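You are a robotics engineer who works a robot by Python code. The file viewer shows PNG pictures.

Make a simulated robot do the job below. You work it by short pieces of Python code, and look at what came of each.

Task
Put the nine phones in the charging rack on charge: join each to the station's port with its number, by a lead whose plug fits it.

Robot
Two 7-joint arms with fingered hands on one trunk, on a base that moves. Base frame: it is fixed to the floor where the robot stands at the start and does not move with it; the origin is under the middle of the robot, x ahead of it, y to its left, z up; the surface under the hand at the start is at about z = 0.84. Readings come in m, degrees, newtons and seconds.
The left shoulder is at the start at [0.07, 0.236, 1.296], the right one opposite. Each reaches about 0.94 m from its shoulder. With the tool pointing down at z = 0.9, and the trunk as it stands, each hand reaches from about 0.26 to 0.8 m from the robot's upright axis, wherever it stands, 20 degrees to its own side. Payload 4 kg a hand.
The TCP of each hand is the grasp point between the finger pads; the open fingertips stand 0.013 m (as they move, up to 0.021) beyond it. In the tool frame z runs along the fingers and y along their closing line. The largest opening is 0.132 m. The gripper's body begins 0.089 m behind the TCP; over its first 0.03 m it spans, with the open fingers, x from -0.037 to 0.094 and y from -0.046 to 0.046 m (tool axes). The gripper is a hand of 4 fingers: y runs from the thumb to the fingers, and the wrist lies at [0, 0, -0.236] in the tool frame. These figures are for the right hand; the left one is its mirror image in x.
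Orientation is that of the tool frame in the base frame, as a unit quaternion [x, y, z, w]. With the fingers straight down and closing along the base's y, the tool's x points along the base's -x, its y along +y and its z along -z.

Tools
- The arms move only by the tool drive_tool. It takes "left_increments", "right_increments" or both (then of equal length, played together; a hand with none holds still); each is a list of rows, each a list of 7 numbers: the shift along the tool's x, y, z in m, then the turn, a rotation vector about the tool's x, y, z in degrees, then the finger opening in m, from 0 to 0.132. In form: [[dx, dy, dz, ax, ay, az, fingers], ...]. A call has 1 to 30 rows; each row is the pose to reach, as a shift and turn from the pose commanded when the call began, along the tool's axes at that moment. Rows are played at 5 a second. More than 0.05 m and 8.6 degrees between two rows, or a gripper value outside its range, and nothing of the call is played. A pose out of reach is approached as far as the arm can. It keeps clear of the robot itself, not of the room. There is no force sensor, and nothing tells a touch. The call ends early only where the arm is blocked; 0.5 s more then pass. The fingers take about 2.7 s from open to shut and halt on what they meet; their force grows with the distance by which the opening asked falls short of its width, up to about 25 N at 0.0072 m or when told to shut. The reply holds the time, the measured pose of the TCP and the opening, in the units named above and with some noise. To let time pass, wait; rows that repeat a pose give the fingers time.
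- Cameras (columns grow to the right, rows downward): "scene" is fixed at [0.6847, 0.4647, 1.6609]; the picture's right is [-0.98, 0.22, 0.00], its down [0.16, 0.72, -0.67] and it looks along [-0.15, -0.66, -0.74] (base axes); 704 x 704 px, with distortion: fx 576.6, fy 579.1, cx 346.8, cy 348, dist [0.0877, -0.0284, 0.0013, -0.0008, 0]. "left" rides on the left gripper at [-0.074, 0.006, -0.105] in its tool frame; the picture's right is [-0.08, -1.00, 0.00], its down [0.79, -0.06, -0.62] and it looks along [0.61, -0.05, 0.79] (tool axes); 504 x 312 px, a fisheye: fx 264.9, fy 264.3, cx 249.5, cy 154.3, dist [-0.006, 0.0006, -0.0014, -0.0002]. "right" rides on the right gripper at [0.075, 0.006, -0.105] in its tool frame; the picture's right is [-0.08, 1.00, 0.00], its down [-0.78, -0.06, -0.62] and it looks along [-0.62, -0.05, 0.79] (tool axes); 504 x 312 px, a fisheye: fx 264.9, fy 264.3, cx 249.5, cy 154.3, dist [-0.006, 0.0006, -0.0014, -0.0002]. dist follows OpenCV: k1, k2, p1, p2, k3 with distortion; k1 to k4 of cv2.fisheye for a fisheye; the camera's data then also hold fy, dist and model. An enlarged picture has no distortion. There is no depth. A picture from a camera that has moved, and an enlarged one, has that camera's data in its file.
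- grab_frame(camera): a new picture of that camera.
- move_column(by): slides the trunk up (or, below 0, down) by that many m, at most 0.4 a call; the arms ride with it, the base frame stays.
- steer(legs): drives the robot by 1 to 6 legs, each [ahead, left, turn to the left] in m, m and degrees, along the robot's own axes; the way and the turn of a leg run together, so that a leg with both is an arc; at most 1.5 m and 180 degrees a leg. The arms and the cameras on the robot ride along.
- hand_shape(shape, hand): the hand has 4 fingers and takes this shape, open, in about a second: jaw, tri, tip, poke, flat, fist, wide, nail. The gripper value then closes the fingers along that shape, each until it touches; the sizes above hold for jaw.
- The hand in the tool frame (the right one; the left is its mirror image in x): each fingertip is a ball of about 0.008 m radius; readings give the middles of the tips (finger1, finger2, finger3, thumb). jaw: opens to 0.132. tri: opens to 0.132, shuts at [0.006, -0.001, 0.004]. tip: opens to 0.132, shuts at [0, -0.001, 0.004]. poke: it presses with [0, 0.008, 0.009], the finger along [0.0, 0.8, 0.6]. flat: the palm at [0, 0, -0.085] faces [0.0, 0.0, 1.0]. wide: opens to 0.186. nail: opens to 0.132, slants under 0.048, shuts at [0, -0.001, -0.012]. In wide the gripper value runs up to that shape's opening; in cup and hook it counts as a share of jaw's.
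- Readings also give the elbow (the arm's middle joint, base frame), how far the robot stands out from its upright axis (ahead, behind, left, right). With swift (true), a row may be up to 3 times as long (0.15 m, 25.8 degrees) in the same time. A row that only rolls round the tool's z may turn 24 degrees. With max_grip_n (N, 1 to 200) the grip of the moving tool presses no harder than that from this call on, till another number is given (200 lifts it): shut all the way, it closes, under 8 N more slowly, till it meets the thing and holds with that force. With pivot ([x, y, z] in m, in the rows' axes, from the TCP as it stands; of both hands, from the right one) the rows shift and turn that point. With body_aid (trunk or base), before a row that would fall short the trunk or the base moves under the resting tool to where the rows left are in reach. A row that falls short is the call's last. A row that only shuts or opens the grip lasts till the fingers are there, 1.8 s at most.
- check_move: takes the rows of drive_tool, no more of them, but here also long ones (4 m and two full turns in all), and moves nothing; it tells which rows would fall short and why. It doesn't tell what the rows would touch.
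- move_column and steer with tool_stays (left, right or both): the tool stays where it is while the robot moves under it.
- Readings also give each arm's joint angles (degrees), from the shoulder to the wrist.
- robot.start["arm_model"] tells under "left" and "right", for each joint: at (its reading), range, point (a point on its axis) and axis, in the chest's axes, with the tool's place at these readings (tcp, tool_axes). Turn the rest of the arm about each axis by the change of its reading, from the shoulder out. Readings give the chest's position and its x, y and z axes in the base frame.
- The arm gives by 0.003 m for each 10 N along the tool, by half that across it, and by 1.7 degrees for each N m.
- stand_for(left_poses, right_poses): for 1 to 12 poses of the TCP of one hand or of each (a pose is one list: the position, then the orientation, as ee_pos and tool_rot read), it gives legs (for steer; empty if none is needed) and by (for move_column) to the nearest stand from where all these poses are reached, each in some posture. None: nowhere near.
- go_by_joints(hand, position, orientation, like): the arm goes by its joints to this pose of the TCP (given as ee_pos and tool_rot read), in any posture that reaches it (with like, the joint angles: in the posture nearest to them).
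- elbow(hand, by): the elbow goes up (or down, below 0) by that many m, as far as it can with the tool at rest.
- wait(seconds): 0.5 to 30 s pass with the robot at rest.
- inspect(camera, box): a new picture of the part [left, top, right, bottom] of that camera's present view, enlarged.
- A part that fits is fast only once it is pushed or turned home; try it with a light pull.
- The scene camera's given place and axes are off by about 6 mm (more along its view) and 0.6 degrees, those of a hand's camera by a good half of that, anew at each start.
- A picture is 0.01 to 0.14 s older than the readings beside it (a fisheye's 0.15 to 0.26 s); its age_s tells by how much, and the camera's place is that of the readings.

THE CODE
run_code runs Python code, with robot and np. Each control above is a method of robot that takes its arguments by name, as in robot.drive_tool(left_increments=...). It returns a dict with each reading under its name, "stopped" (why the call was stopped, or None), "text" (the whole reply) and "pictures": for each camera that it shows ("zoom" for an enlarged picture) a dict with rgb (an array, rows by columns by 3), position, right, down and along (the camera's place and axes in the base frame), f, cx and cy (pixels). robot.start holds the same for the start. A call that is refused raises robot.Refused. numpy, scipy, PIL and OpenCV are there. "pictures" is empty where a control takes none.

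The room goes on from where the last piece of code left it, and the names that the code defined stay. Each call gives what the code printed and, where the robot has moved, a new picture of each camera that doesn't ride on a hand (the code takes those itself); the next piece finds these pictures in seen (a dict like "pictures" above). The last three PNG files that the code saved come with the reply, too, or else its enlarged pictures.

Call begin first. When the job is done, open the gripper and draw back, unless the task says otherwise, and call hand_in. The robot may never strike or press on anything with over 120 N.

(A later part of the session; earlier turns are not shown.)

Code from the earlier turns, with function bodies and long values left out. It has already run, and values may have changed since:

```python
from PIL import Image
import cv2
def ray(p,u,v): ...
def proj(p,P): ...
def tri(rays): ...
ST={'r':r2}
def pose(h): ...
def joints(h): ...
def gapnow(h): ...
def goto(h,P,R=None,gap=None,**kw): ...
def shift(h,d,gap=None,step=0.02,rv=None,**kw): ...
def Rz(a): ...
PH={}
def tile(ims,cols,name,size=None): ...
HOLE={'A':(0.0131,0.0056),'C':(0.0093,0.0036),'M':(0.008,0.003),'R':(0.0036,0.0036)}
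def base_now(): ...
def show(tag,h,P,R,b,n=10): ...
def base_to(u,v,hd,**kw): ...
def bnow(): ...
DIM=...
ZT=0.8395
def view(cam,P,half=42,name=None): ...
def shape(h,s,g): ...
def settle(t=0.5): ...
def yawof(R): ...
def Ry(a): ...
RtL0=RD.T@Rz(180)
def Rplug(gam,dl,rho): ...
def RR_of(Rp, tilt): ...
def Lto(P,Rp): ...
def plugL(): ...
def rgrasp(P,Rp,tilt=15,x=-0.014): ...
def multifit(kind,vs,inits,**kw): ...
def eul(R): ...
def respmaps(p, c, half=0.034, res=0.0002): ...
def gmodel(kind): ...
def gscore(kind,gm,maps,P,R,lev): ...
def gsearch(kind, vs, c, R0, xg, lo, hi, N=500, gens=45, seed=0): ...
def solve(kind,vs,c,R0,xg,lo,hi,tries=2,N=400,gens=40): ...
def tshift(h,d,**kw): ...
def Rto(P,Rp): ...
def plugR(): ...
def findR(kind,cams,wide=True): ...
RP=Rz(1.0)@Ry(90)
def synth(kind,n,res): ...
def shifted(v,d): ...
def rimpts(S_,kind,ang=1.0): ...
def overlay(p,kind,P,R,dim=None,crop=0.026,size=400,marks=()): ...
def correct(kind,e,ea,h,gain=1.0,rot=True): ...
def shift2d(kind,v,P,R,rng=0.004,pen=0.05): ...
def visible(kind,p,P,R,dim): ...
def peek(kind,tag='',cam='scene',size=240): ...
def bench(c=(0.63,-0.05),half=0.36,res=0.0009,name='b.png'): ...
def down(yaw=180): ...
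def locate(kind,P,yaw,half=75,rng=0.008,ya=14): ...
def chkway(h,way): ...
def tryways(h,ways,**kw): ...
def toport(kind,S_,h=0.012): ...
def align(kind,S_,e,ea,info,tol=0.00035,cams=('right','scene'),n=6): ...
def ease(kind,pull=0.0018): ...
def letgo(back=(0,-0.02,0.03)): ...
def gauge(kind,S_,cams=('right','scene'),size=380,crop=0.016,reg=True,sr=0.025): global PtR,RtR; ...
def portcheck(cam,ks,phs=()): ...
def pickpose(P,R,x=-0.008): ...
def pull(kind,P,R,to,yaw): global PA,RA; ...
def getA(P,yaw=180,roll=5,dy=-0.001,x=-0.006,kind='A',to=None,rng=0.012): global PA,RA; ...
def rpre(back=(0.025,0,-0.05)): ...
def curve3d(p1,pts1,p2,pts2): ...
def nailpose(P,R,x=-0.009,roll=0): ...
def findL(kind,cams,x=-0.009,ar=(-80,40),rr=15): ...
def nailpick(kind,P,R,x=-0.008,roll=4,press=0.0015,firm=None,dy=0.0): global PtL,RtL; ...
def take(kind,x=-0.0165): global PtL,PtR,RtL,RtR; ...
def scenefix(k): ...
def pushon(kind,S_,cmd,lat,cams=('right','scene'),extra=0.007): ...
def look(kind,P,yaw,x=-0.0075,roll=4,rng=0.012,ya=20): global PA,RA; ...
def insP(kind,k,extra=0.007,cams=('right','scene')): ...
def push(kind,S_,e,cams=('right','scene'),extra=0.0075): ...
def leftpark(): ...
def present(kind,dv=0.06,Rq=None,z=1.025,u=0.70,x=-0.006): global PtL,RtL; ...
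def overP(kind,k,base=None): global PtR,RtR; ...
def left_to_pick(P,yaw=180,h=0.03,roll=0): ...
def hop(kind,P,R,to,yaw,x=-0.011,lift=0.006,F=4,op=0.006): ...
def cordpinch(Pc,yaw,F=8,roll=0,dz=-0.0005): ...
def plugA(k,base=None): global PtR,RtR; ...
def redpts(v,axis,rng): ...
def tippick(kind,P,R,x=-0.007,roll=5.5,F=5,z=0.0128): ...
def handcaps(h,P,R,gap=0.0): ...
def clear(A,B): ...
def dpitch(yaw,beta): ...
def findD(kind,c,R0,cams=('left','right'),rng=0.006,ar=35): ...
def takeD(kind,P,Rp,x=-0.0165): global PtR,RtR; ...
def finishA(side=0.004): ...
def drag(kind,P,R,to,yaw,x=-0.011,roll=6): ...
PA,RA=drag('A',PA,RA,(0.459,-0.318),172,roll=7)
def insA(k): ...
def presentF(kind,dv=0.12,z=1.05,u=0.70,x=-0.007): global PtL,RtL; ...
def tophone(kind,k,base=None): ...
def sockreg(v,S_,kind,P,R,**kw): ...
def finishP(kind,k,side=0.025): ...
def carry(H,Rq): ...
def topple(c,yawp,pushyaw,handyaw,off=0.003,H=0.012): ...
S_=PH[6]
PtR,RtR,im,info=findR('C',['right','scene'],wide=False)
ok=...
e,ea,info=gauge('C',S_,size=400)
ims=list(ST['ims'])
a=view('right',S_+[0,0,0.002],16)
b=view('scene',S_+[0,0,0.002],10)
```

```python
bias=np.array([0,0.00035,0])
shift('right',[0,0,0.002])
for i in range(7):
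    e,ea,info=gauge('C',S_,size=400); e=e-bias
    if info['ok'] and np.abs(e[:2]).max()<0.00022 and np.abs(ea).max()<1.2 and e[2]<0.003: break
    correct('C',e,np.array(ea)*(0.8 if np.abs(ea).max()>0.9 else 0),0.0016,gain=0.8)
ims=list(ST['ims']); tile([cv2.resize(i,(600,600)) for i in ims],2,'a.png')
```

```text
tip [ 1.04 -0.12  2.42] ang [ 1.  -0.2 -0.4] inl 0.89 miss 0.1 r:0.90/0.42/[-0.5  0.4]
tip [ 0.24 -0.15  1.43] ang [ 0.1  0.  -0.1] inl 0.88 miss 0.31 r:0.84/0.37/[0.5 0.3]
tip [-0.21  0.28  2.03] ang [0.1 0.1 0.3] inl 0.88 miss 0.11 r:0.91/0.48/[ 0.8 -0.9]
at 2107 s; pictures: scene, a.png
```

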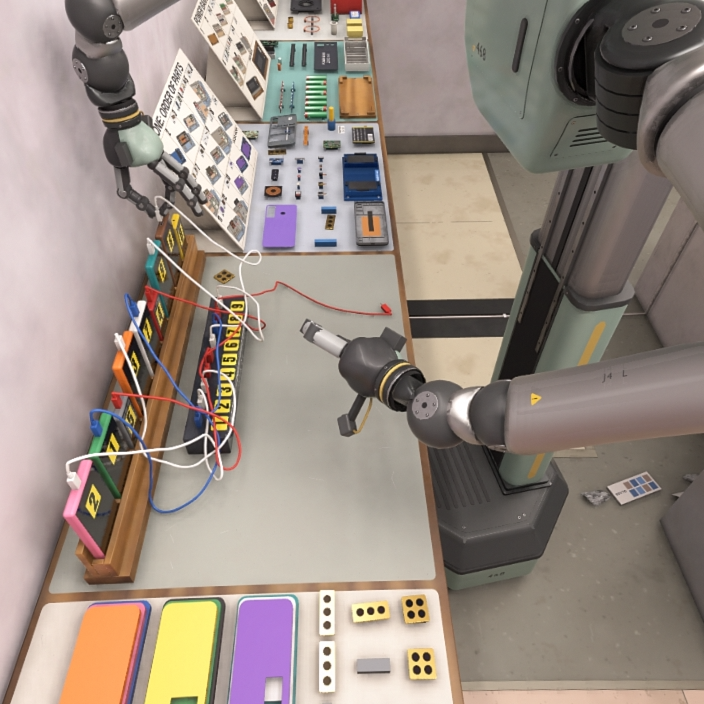

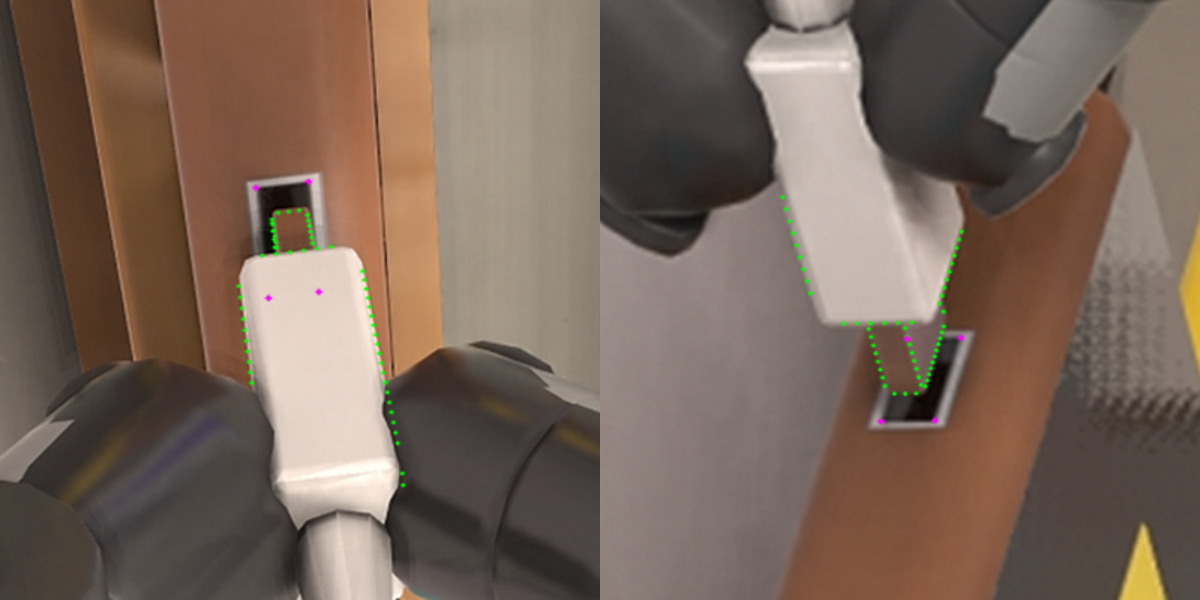

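```python
ok,ims=push('C',S_,e,extra=0.007); print(ok); tile([cv2.resize(i,(390,390)) for i in ims],4,'a.png')
```

```text
tip [-0.12  0.61 -0.85] ang [0.5 0.6 0.6] inl 0.84 miss 0.07 r:0.90/0.39/[ 0.2 -0.9]
tip [-0.    0.32 -2.  ] ang [1.  0.8 0.3] inl 0.86 miss 0.1 r:0.87/0.30/[-0.1 -0.7]
tip [ 0.49  0.4  -2.95] ang [1.1 0.6 0.1] inl 0.86 miss 0.4 right:NONE(0.00/0.00)
tip [ 1.35 -0.42 -7.12] ang [1.3 0.7 1.3] inl 0.82 miss 0.6 right:NONE(0.00/0.00)
tip [ 1.48 -0.42 -6.63] ang [1.6 0.7 2.1] inl 0.87 miss 0.21 right:NONE(0.00/0.00)
cmd -13.5 lat [ 1.5 -2.3  0. ]
True
at 2113 s; pictures: scene, a.png
```

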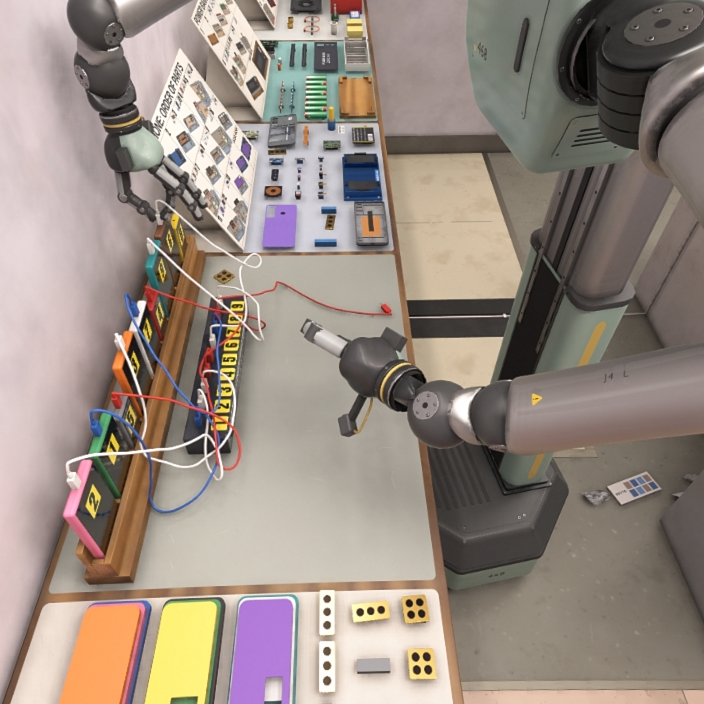

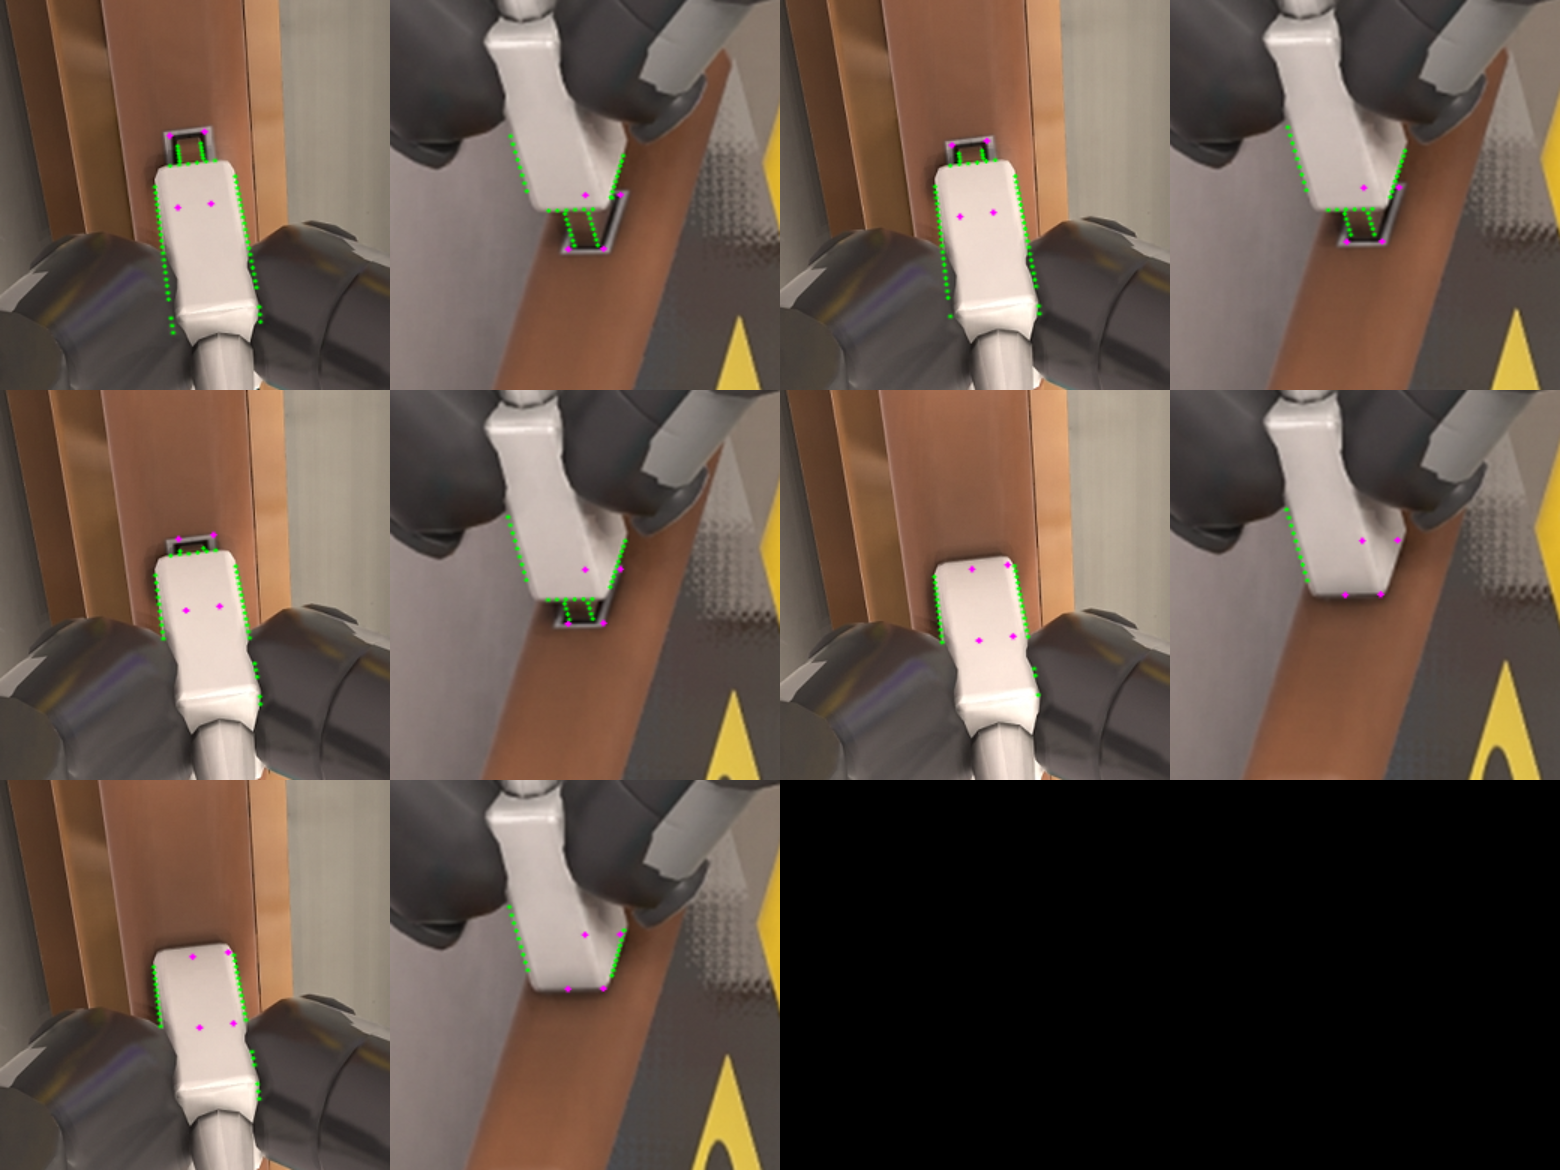

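```python
ims=finishP('C',6,side=0.012); tile(ims,2,'a.png',size=(500,500)); leftpark(); v=bench(c=(0.68,-0.2),half=0.26,res=0.0006,name='b.png')
```

```text
at 2125 s; pictures: scene, a.png, b.png
```

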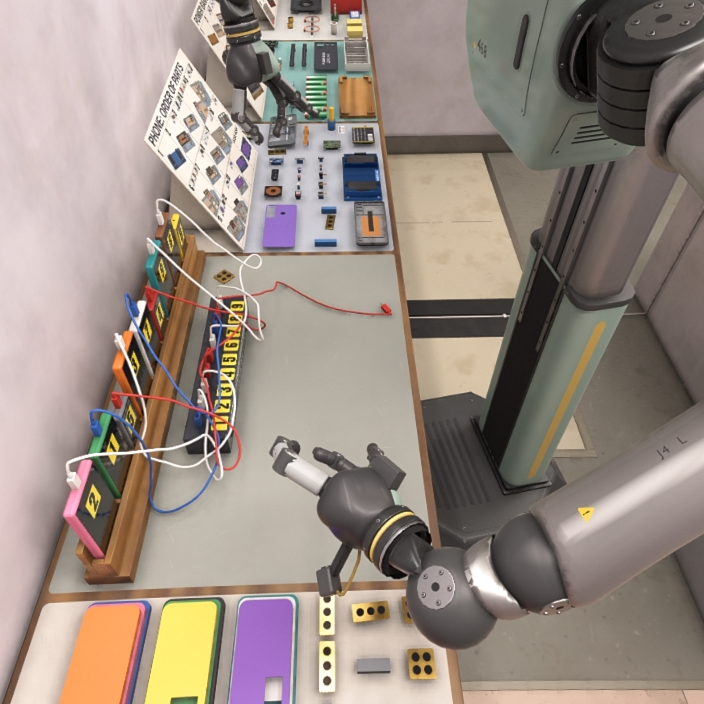

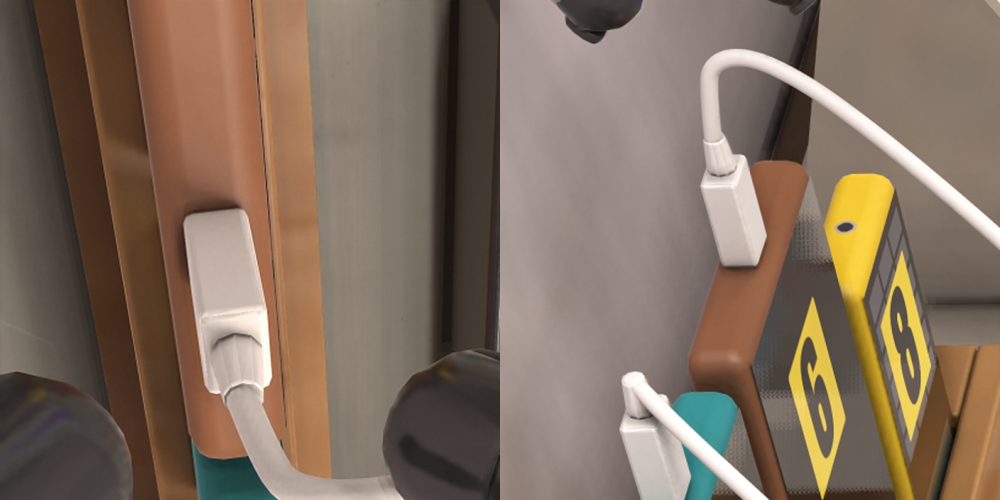

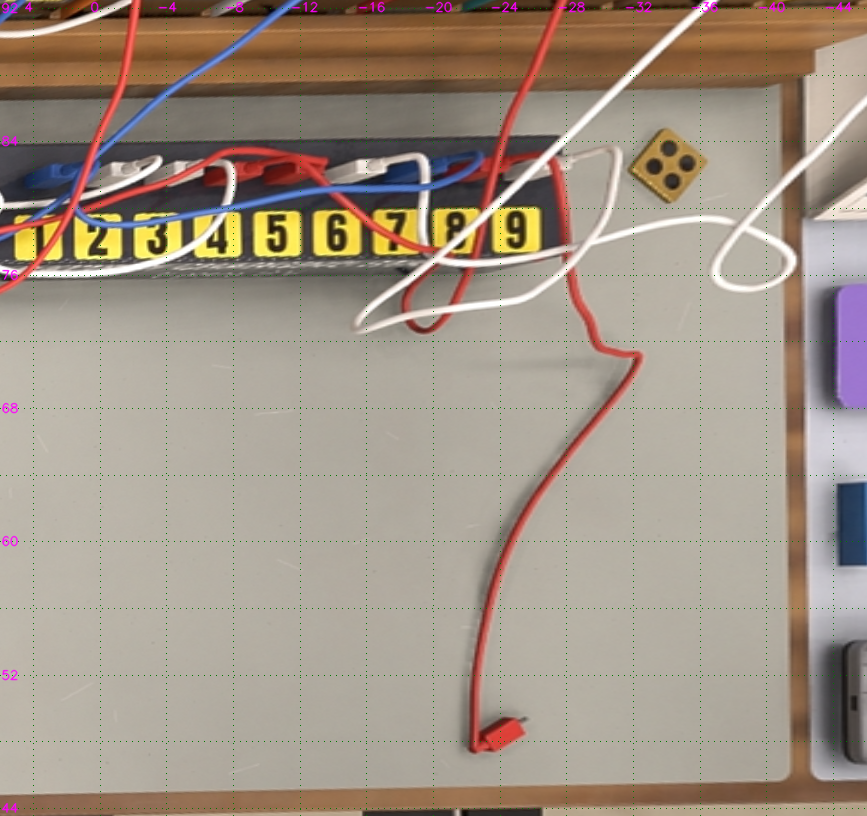

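```python
RTN=RtL0; TILT=2; RtR0=RR_of(np.eye(3),TILT).T
base_to(0.2,-0.29,12); print(base_now())
info=look('R',[0.492,-0.254,ZT+0.004],305,x=-0.007,roll=2,ya=25,rng=0.015); print(info and info['inl'])
if info and info['inl']>0.7:
    shift('left',[0,0,0.005]); shape('left','tip',0.018)
    Pr=PA+RA@[-0.022,0,0]; Rr=Rz(yawof(RA)-180); P2=np.array([0.480,-0.262,ZT+0.004]); Pr2=P2+Rz(266)@[-0.022,0,0]
    drag('R',Pr,Rr,Pr2[:2],86,x=-0.013,roll=3)
    info=look('R',P2,268,x=-0.007,roll=2,ya=25,rng=0.012); print(info and info['inl'])
```

```text
(np.float64(0.19100578416753236), np.float64(-0.29035769391312166), np.float64(11.9))
loc [ 0.4893 -0.2511  0.8433] 300.9 16.1 81 0.8
[  76.8    2.8 -117.7  108.4  -65.8  -19.6   37.2]
0.8
drag gaps 0.0101 0.0084
loc [ 0.4798 -0.2584  0.8433] 268.9 17.3 81 0.86
[  82.    -1.7 -122.5  109.9  -61.5  -15.8    5.1]
0.86
at 2153 s; pictures: scene, a.png
```

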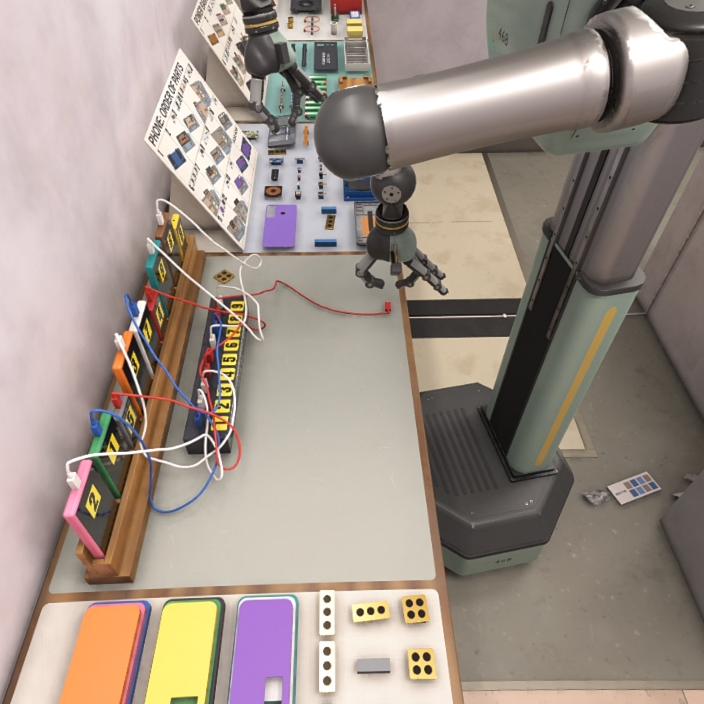

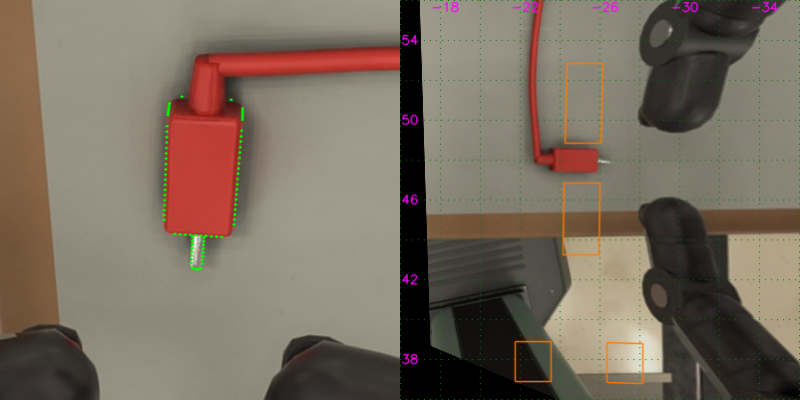

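```python
ims,info=nailpick('R',PA,RA,x=-0.007,roll=2,dy=-0.001,firm=0)
if gapnow('left')>0.003 and info['inl']>0.65:
    shift('left',[0.02,0,0.05],step=0.02)
    ims2=presentF('R',dv=0.11,z=1.05,u=0.665); print(ST['pres']); ims+=ims2
tile(ims,4,'a.png')
```

```text
pick gap 0.0064 0.0058 0.0058 dz [-0.0012 -0.0016  0.0007] seen [-1.  -0.3  0. ]
in left [ 7.  -2.7 -0. ] [4.1 0.1 0.4] score 13.8 62 0.94 gap 0.0058
gaps [0.0058, 0.0058, 0.0057, 0.0057]
in left [ 5.6 -1.6 -1. ] [ 2.5 -0.7  0.4] score 21.1 115 0.91 gap 0.0057
[ 36.6  55.4 -77.4 113.4  -0.8   8.5  93.4] [ 105.1   31.7 -118.1  136.8  -44.   -43.3 -102.8]
True
at 2176 s; pictures: scene, a.png
```

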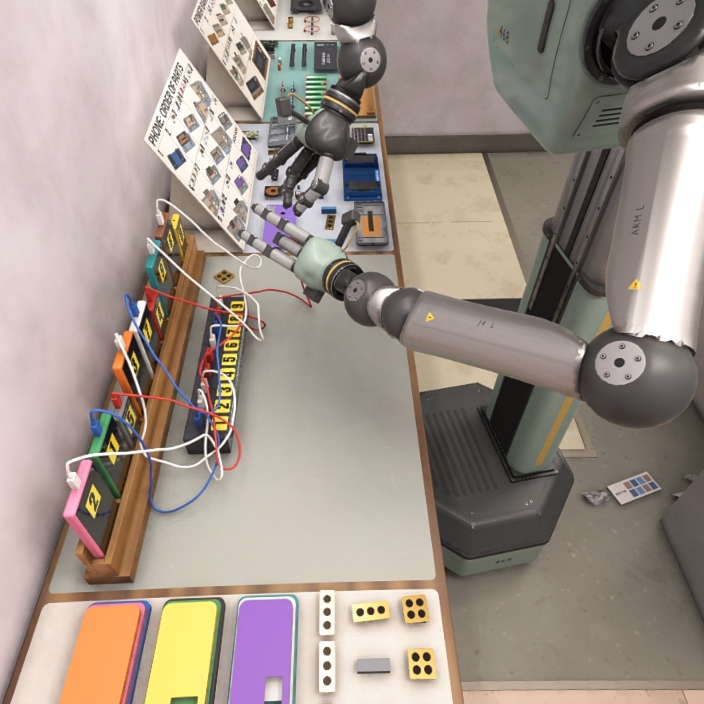

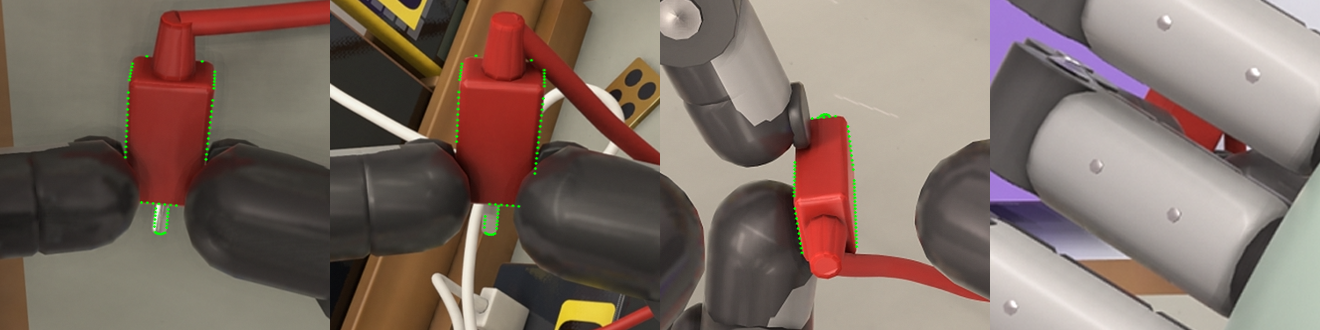

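```python
ST['floor']=None; ims=take('R',-0.0172); print(ST['took'])
if ST['took']:
    shift('left',[-0.04,0.10,0.03],step=0.035)
    print(tryways('right',[[Rto([0.68,-0.23,1.07],Rplug(26,62,35)),Rto([0.70,-0.32,1.08],RP)]],step=0.025,astep=7))
    base_to(0.228,-0.335,14); print(base_now())
    PtR,RtR,im,info=findR('R',['right','scene'],wide=False); ims=ims[:2]+im
    def signclear(caps):
        g=np.array([[0.7935+0.1516*s,v,0.843+0.2603*s] for s in np.linspace(0,1,40) for v in np.linspace(-0.426,-0.55,14)]); t=np.linspace(0,1,12)[:,None]
        return [round(float(np.linalg.norm((a+(b-a)*t)[:,None]-g[None],axis=2).min()-r),3) for a,b,r in caps]
    for dz in (0.06,0.03,0.0,-0.006):
        Pt,Rt=Rto(PH[8]+[0,0,dz],RP); print(dz,Pt.round(3),Rt[:,2].round(2),signclear(handcaps('right',Pt,Rt,0.022)))
    show('R','right',Pt,Rt,bnow(),n=4)
tile(ims,4,'a.png')
```

```text
take err [-0.5 -2.7 -0.1]
right gap 0.0044 0.0043
in right [ 0.1 -1.7 20.7] [ 0.8 -2.7 -1. ] score 19.2 102 0.82 [[-0.2, -0.1, -0.1], [0.2, 0.1, 0.1], [-0.1, 0.1, -0.1]]
True
True
(np.float64(0.23561856995556582), np.float64(-0.33819365678867214), np.float64(13.9))
in right [ 0.4 -4.  22.3] [-0.5 -4.3 -0.9] score 15.7 97 0.89 [[0.3, 0.1, -0.1], [-0.5, -0.1, -0.0]]
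0.06 [ 0.901 -0.351  1.063] [-0.08  0.05 -1.  ] [0.073, 0.08, 0.095, 0.066, 0.062, 0.06, 0.118, 0.088, 0.063, 0.071, 0.056]
0.03 [ 0.901 -0.351  1.033] [-0.08  0.05 -1.  ] [0.068, 0.072, 0.085, 0.068, 0.066, 0.059, 0.107, 0.075, 0.045, 0.052, 0.034]
0.0 [ 0.901 -0.351  1.003] [-0.08  0.05 -1.  ] [0.066, 0.066, 0.075, 0.073, 0.071, 0.058, 0.099, 0.063, 0.034, 0.04, 0.018]
-0.006 [ 0.901 -0.351  0.997] [-0.08  0.05 -1.  ] [0.066, 0.065, 0.074, 0.074, 0.073, 0.058, 0.097, 0.061, 0.033, 0.038, 0.015]
R [(21, [94, 16, -123, 60, -63, 25, -29], np.float64(1.41))]
at 2196 s; pictures: scene, a.png
```

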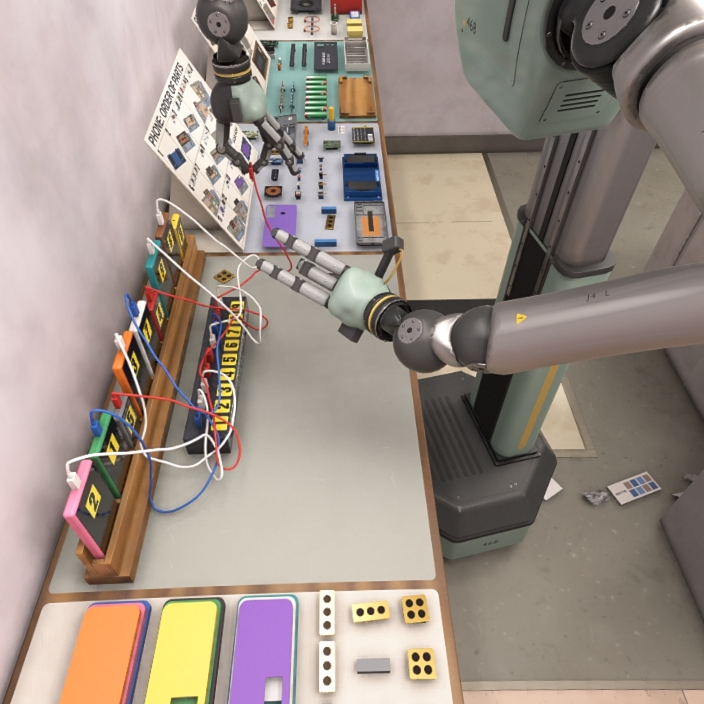

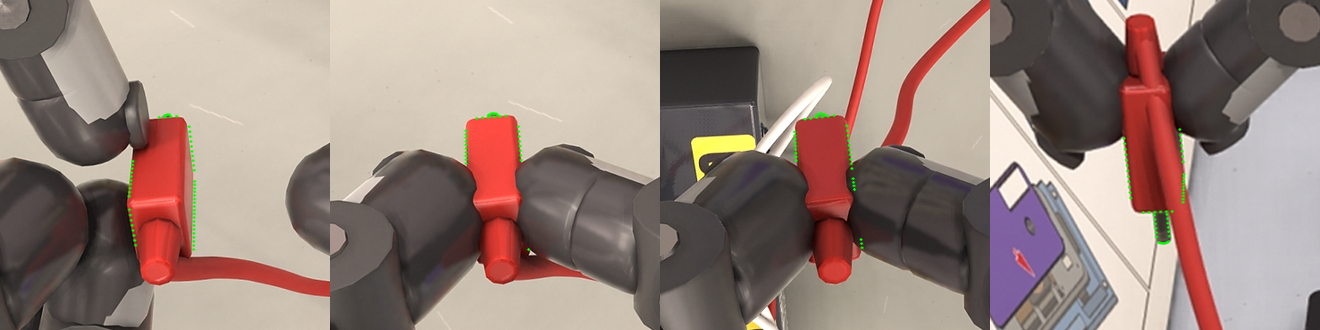

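```python
Ps=np.array([0.9451,-0.4283,1.1033]); a=view('left',Ps,70)
if a is not None:
    im=a['rgb'].copy()
    for X in (Ps,np.array([0.8693,-0.4283,0.9732]),np.array([0.907,-0.4283,1.038])):
        q=proj(a,X[None])[0]; cv2.circle(im,(int(q[0]),int(q[1])),3,(0,255,0),-1)
    Image.fromarray(im).save('a.png')
else: print(pose('left'))
```

```text
(array([ 0.6096, -0.0571,  1.0995]), array([[ 0.4777,  0.6644,  0.5748],
       [ 0.5251,  0.3086, -0.7931],
       [-0.7043,  0.6807, -0.2015]]))
at 2196 s; pictures: none, as the robot has not moved
```

```python
P0,R0=pose('left'); print(tryways('left',[[(P0+[-0.02,0.03,0.01],R0@Ry(-22))],[(P0+[-0.02,0.03,0.01],Rz(-20)@R0)]])); settle()
a=view('left',Ps,45); s2=view('scene',Ps,25)
out=[]
for vv in (a,s2):
    if vv is None: continue
    im=vv['rgb'].copy()
    for X in (Ps,np.array([0.907,-0.4283,1.038])):
        q=proj(vv,X[None])[0]; cv2.circle(im,(int(q[0]),int(q[1])),3,(0,255,0),-1)
    out.append(cv2.resize(im,(704,704)))
tile(out,2,'a.png')
```

```text
True
Traceback (most recent call last):
  File "code245", line 8, in <module>
    q=proj(vv,X[None])[0]; cv2.circle(im,(int(q[0]),int(q[1])),3,(0,255,0),-1)
                                              ~^^^
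IndexError: invalid index to scalar variable.
at 2199 s; pictures: scene, 3342_zoom.png, 3343_zoom.png
```

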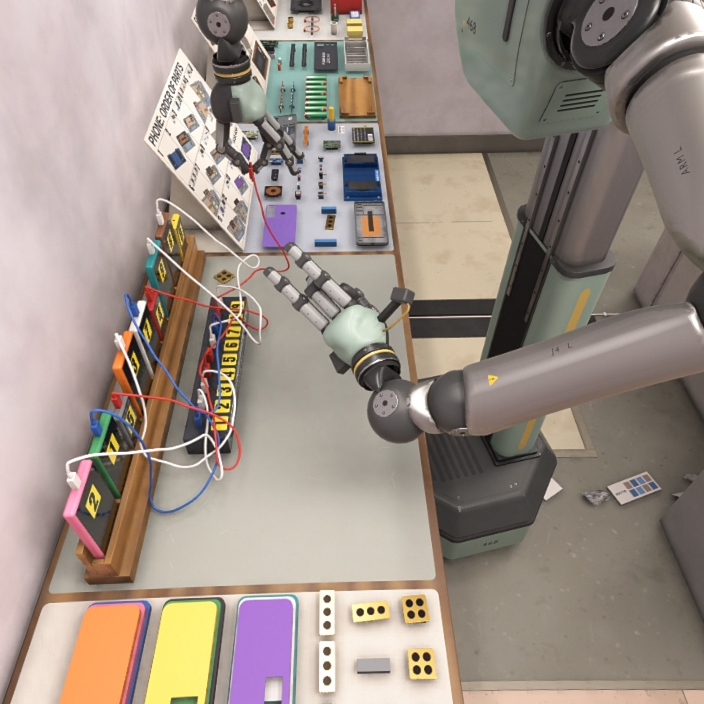

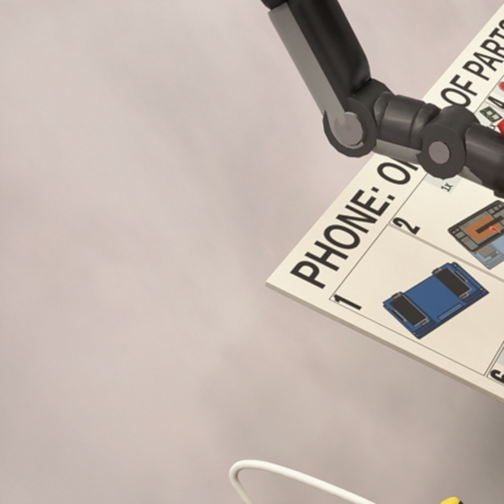

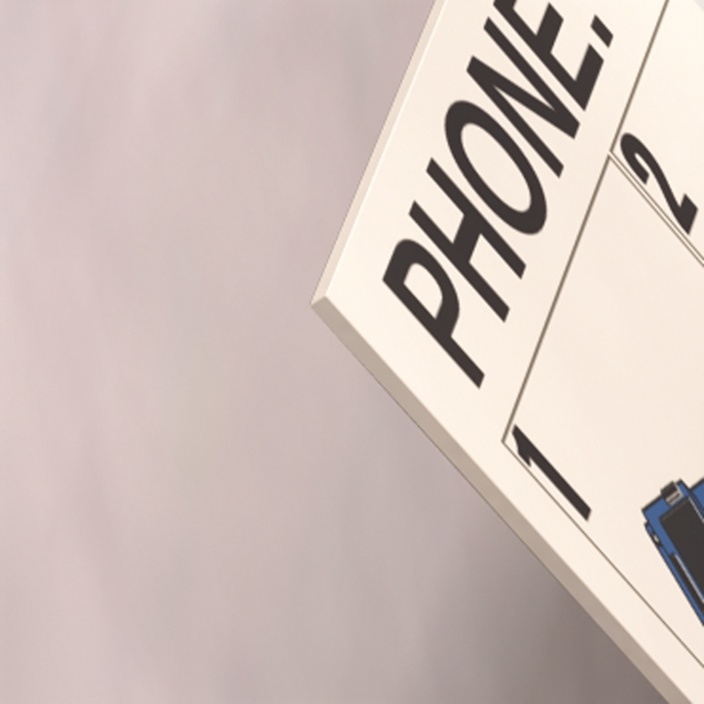

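```python
Tc,ms=tri([ray(a,266,283),ray(s2,327,296)]); print(Tc,ms)
B0=np.array([0.7935,Tc[1],0.843])
def signclear(caps):
    g=np.array([B0+(Tc-B0)*s+[0,-dv,0] for s in np.linspace(0,1,50) for dv in np.linspace(0,0.12,14)]); t=np.linspace(0,1,12)[:,None]
    return [round(float(np.linalg.norm((a_+(b_-a_)*t)[:,None]-g[None],axis=2).min()-r),3) for a_,b_,r in caps]
for yw in (0,-8):
    Pt,Rt=Rto(PH[8]+[0,0,-0.006],Rz(yw)@RP); print(yw,signclear(handcaps('right',Pt,Rt,0.022)))
```

```text
[ 0.9429 -0.4252  1.1049] [0.0003311012447191776, 0.00033110124471937106]
0 [0.065, 0.064, 0.072, 0.074, 0.073, 0.057, 0.095, 0.058, 0.031, 0.036, 0.013]
-8 [0.068, 0.069, 0.075, 0.072, 0.068, 0.052, 0.097, 0.064, 0.03, 0.036, 0.023]
at 2199 s; pictures: none, as the robot has not moved
```

```python
shift('left',[-0.03,0.10,0.0],step=0.035)
S_=PH[8]; R8=Rz(-6)@RP
print(tryways('right',[[Rto([0.74,-0.37,1.07],R8),Rto([0.84,-0.36,1.055],R8),Rto(S_+[0,0,0.06],R8),Rto(S_+[0,0,0.03],R8)]],step=0.015))
PtR,RtR,im,info=findR('R',['right','scene'],wide=False); print(joints('right')); ims=[cv2.resize(i,(400,400)) for i in im]
c=view('scene',np.array([0.87,-0.36,1.02]),70); Image.fromarray(c['rgb']).save('b.png')
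goto('right',*Rto(S_+[0,0,DIM['R'][3]+0.008],R8),step=0.008); ST['floor']=S_[2]
e,ea,info=gauge('R',S_,size=400); ims+=list(ST['ims']); tile(ims,4,'a.png')
```

```text
True
in right [-0.9 -1.3 20.5] [-1.7 -4.  -0.7] score 8.1 73 0.84 [[-0.9, 2.0, 1.3], [-0.8, -0.1, -0.2]]
[  97.3   17.9 -120.2   61.3  -67.2   24.3  -24.5]
tip [-1.17 -0.99  6.85] ang [-0.7 -0.4 -5.8] inl 0.86 miss 0.42 r:0.94/1.00/[ 0.2 -0.1]
at 2207 s; pictures: scene, b.png, a.png
```

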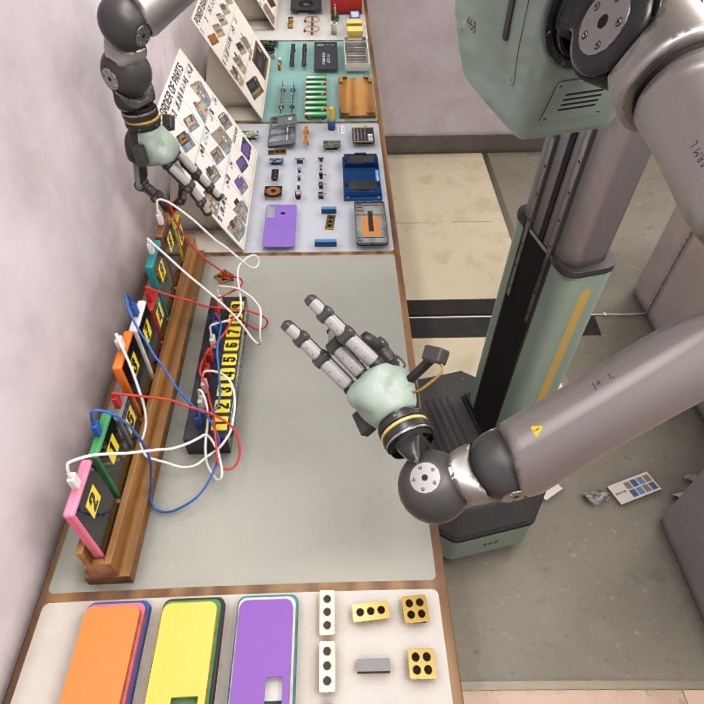

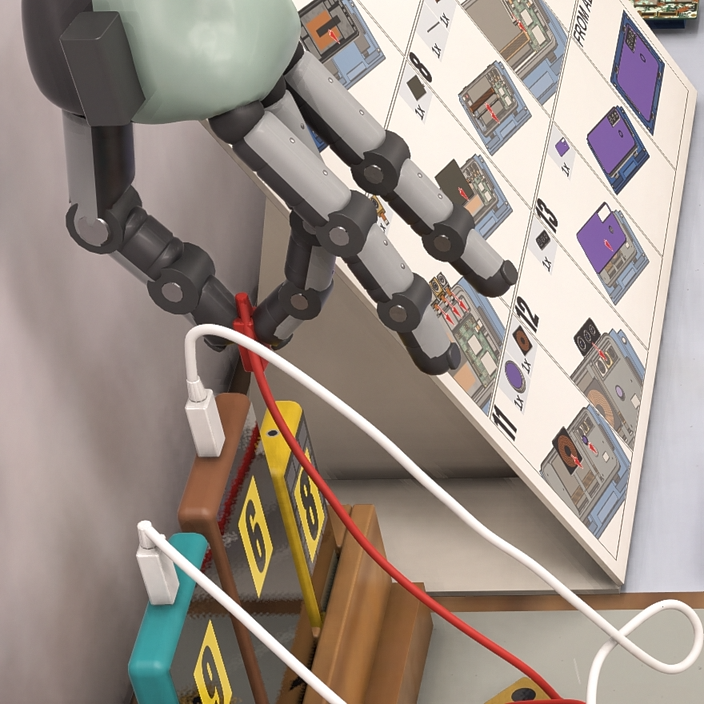

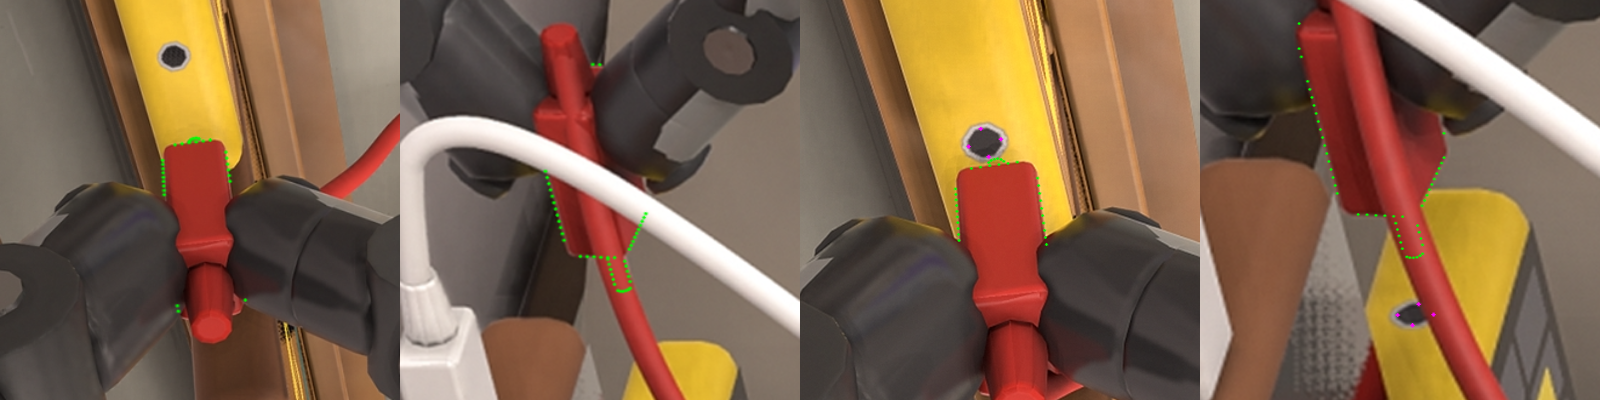

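```python
e,ea,info,ok=align('R',S_,e,ea,info,n=8,tol=0.0003); print(ok); tile([cv2.resize(i,(600,600)) for i in ST['ims']],2,'a.png')
```

```text
tip [ 0.18 -0.    2.53] ang [-0.1 -0.4 -6.7] inl 0.74 miss 0.51 r:0.94/0.69/[-0.5  0.1]
True
at 2208 s; pictures: scene, a.png
```

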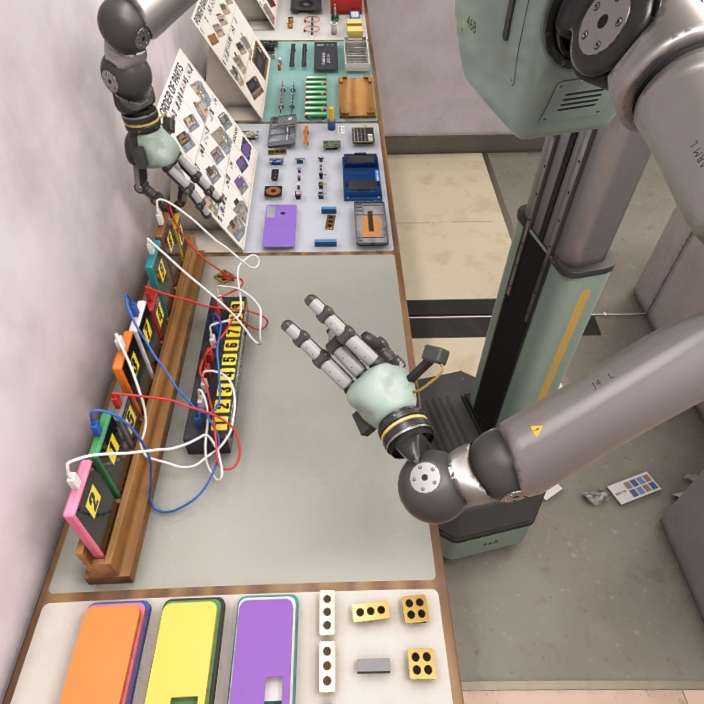

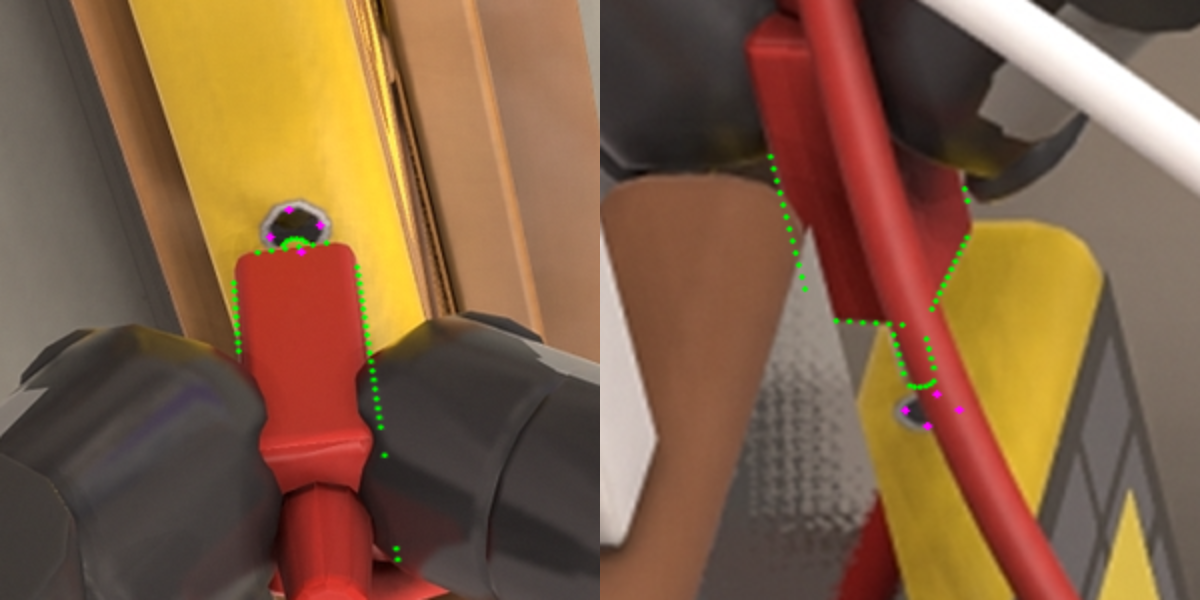

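```python
ok,ims=push('R',S_,e,extra=0.007); print(ok); tile([cv2.resize(i,(390,390)) for i in ims],4,'a.png')
```

```text
tip [ 0.34  0.16 -0.88] ang [-0.6 -1.3 -6.8] inl 0.7 miss 0.26 r:0.88/0.42/[-1.7 -0.2]
tip [ 0.93  0.56 -1.76] ang [-0.4 -2.  -5.3] inl 0.62 miss 0.27 right:NONE(0.00/0.39)
not sure it entered; holding
False
at 2211 s; pictures: scene, a.png
```

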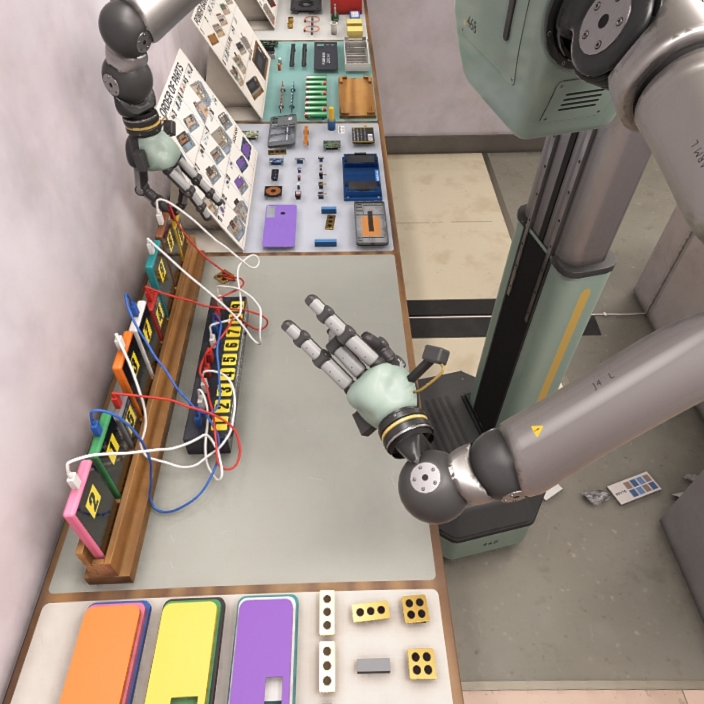

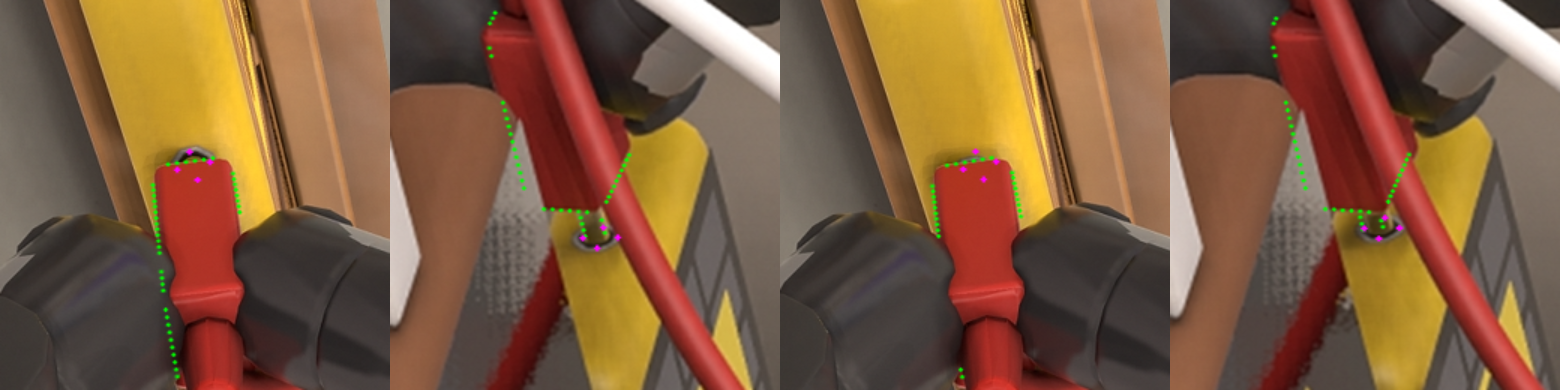

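```python
a=view('right',S_+[0,0,0.002],16); b=view('scene',S_+[0,0,0.002],8)
tile([a['rgb'],b['rgb']],2,'a.png',size=(700,700))
```

```text
at 2211 s; pictures: a.png
```

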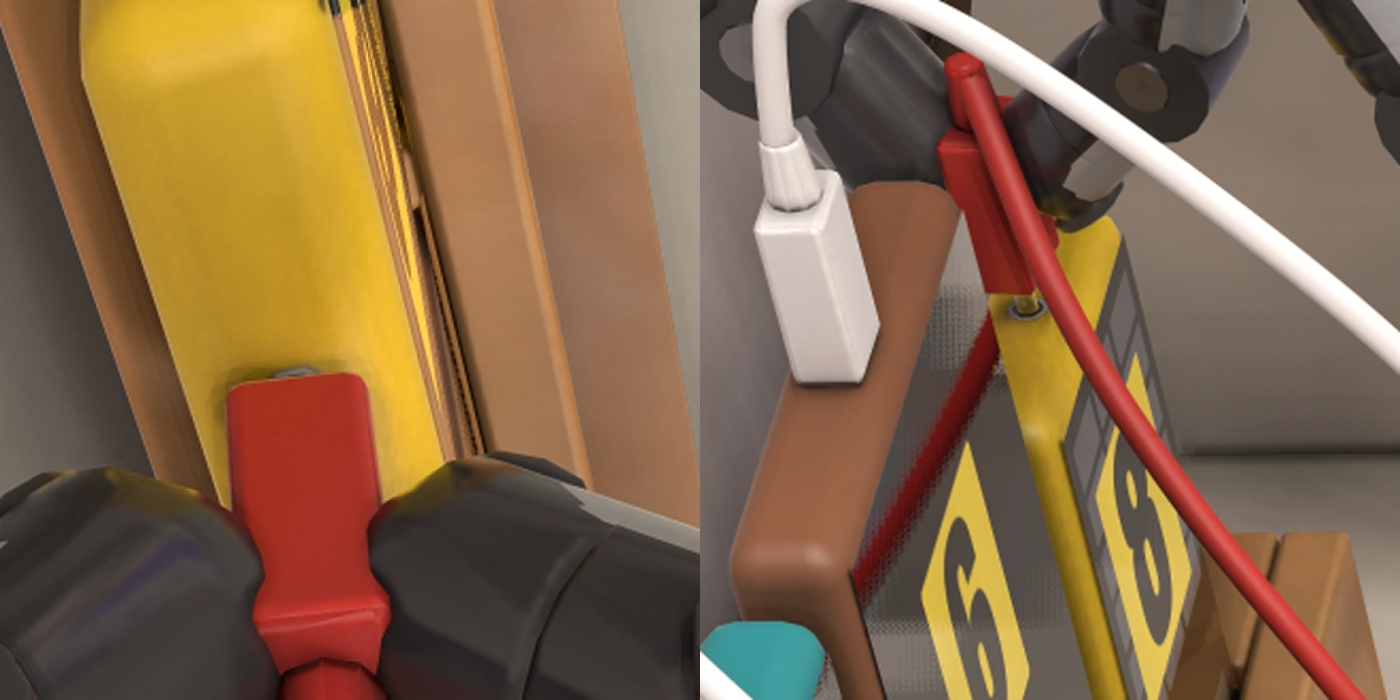

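```python
ok,ims=pushon('R',S_,*ST['push'],extra=0.0075); print(ok); tile([cv2.resize(i,(390,390)) for i in ims],4,'a.png')
```

```text
tip [ 2.61  0.66 -1.87] ang [-0.3 -2.8 -5.6] inl 0.59 miss 2.01 right:NONE(0.00/0.38)
tip [ 4.56 -1.26 -3.84] ang [-0.2 -2.3 -6.8] inl 0.56 miss 1.36 right:NONE(0.00/0.32)
tip [ 1.63  0.75 -7.79] ang [-0.3 -1.2 -7.5] inl 0.77 miss 0.38 right:NONE(0.00/0.00)
tip [ 1.43 -0.5  -8.82] ang [-0.1 -1.6 -7.9] inl 0.82 miss 0.02 right:NONE(0.00/0.00)
tip [ 1.67 -0.59 -8.92] ang [ 0.  -1.8 -8.5] inl 0.85 miss 0.06 right:NONE(0.00/0.00)
cmd -15.7 lat [-0.5 -1.7  0. ]
True
at 2216 s; pictures: scene, a.png
```

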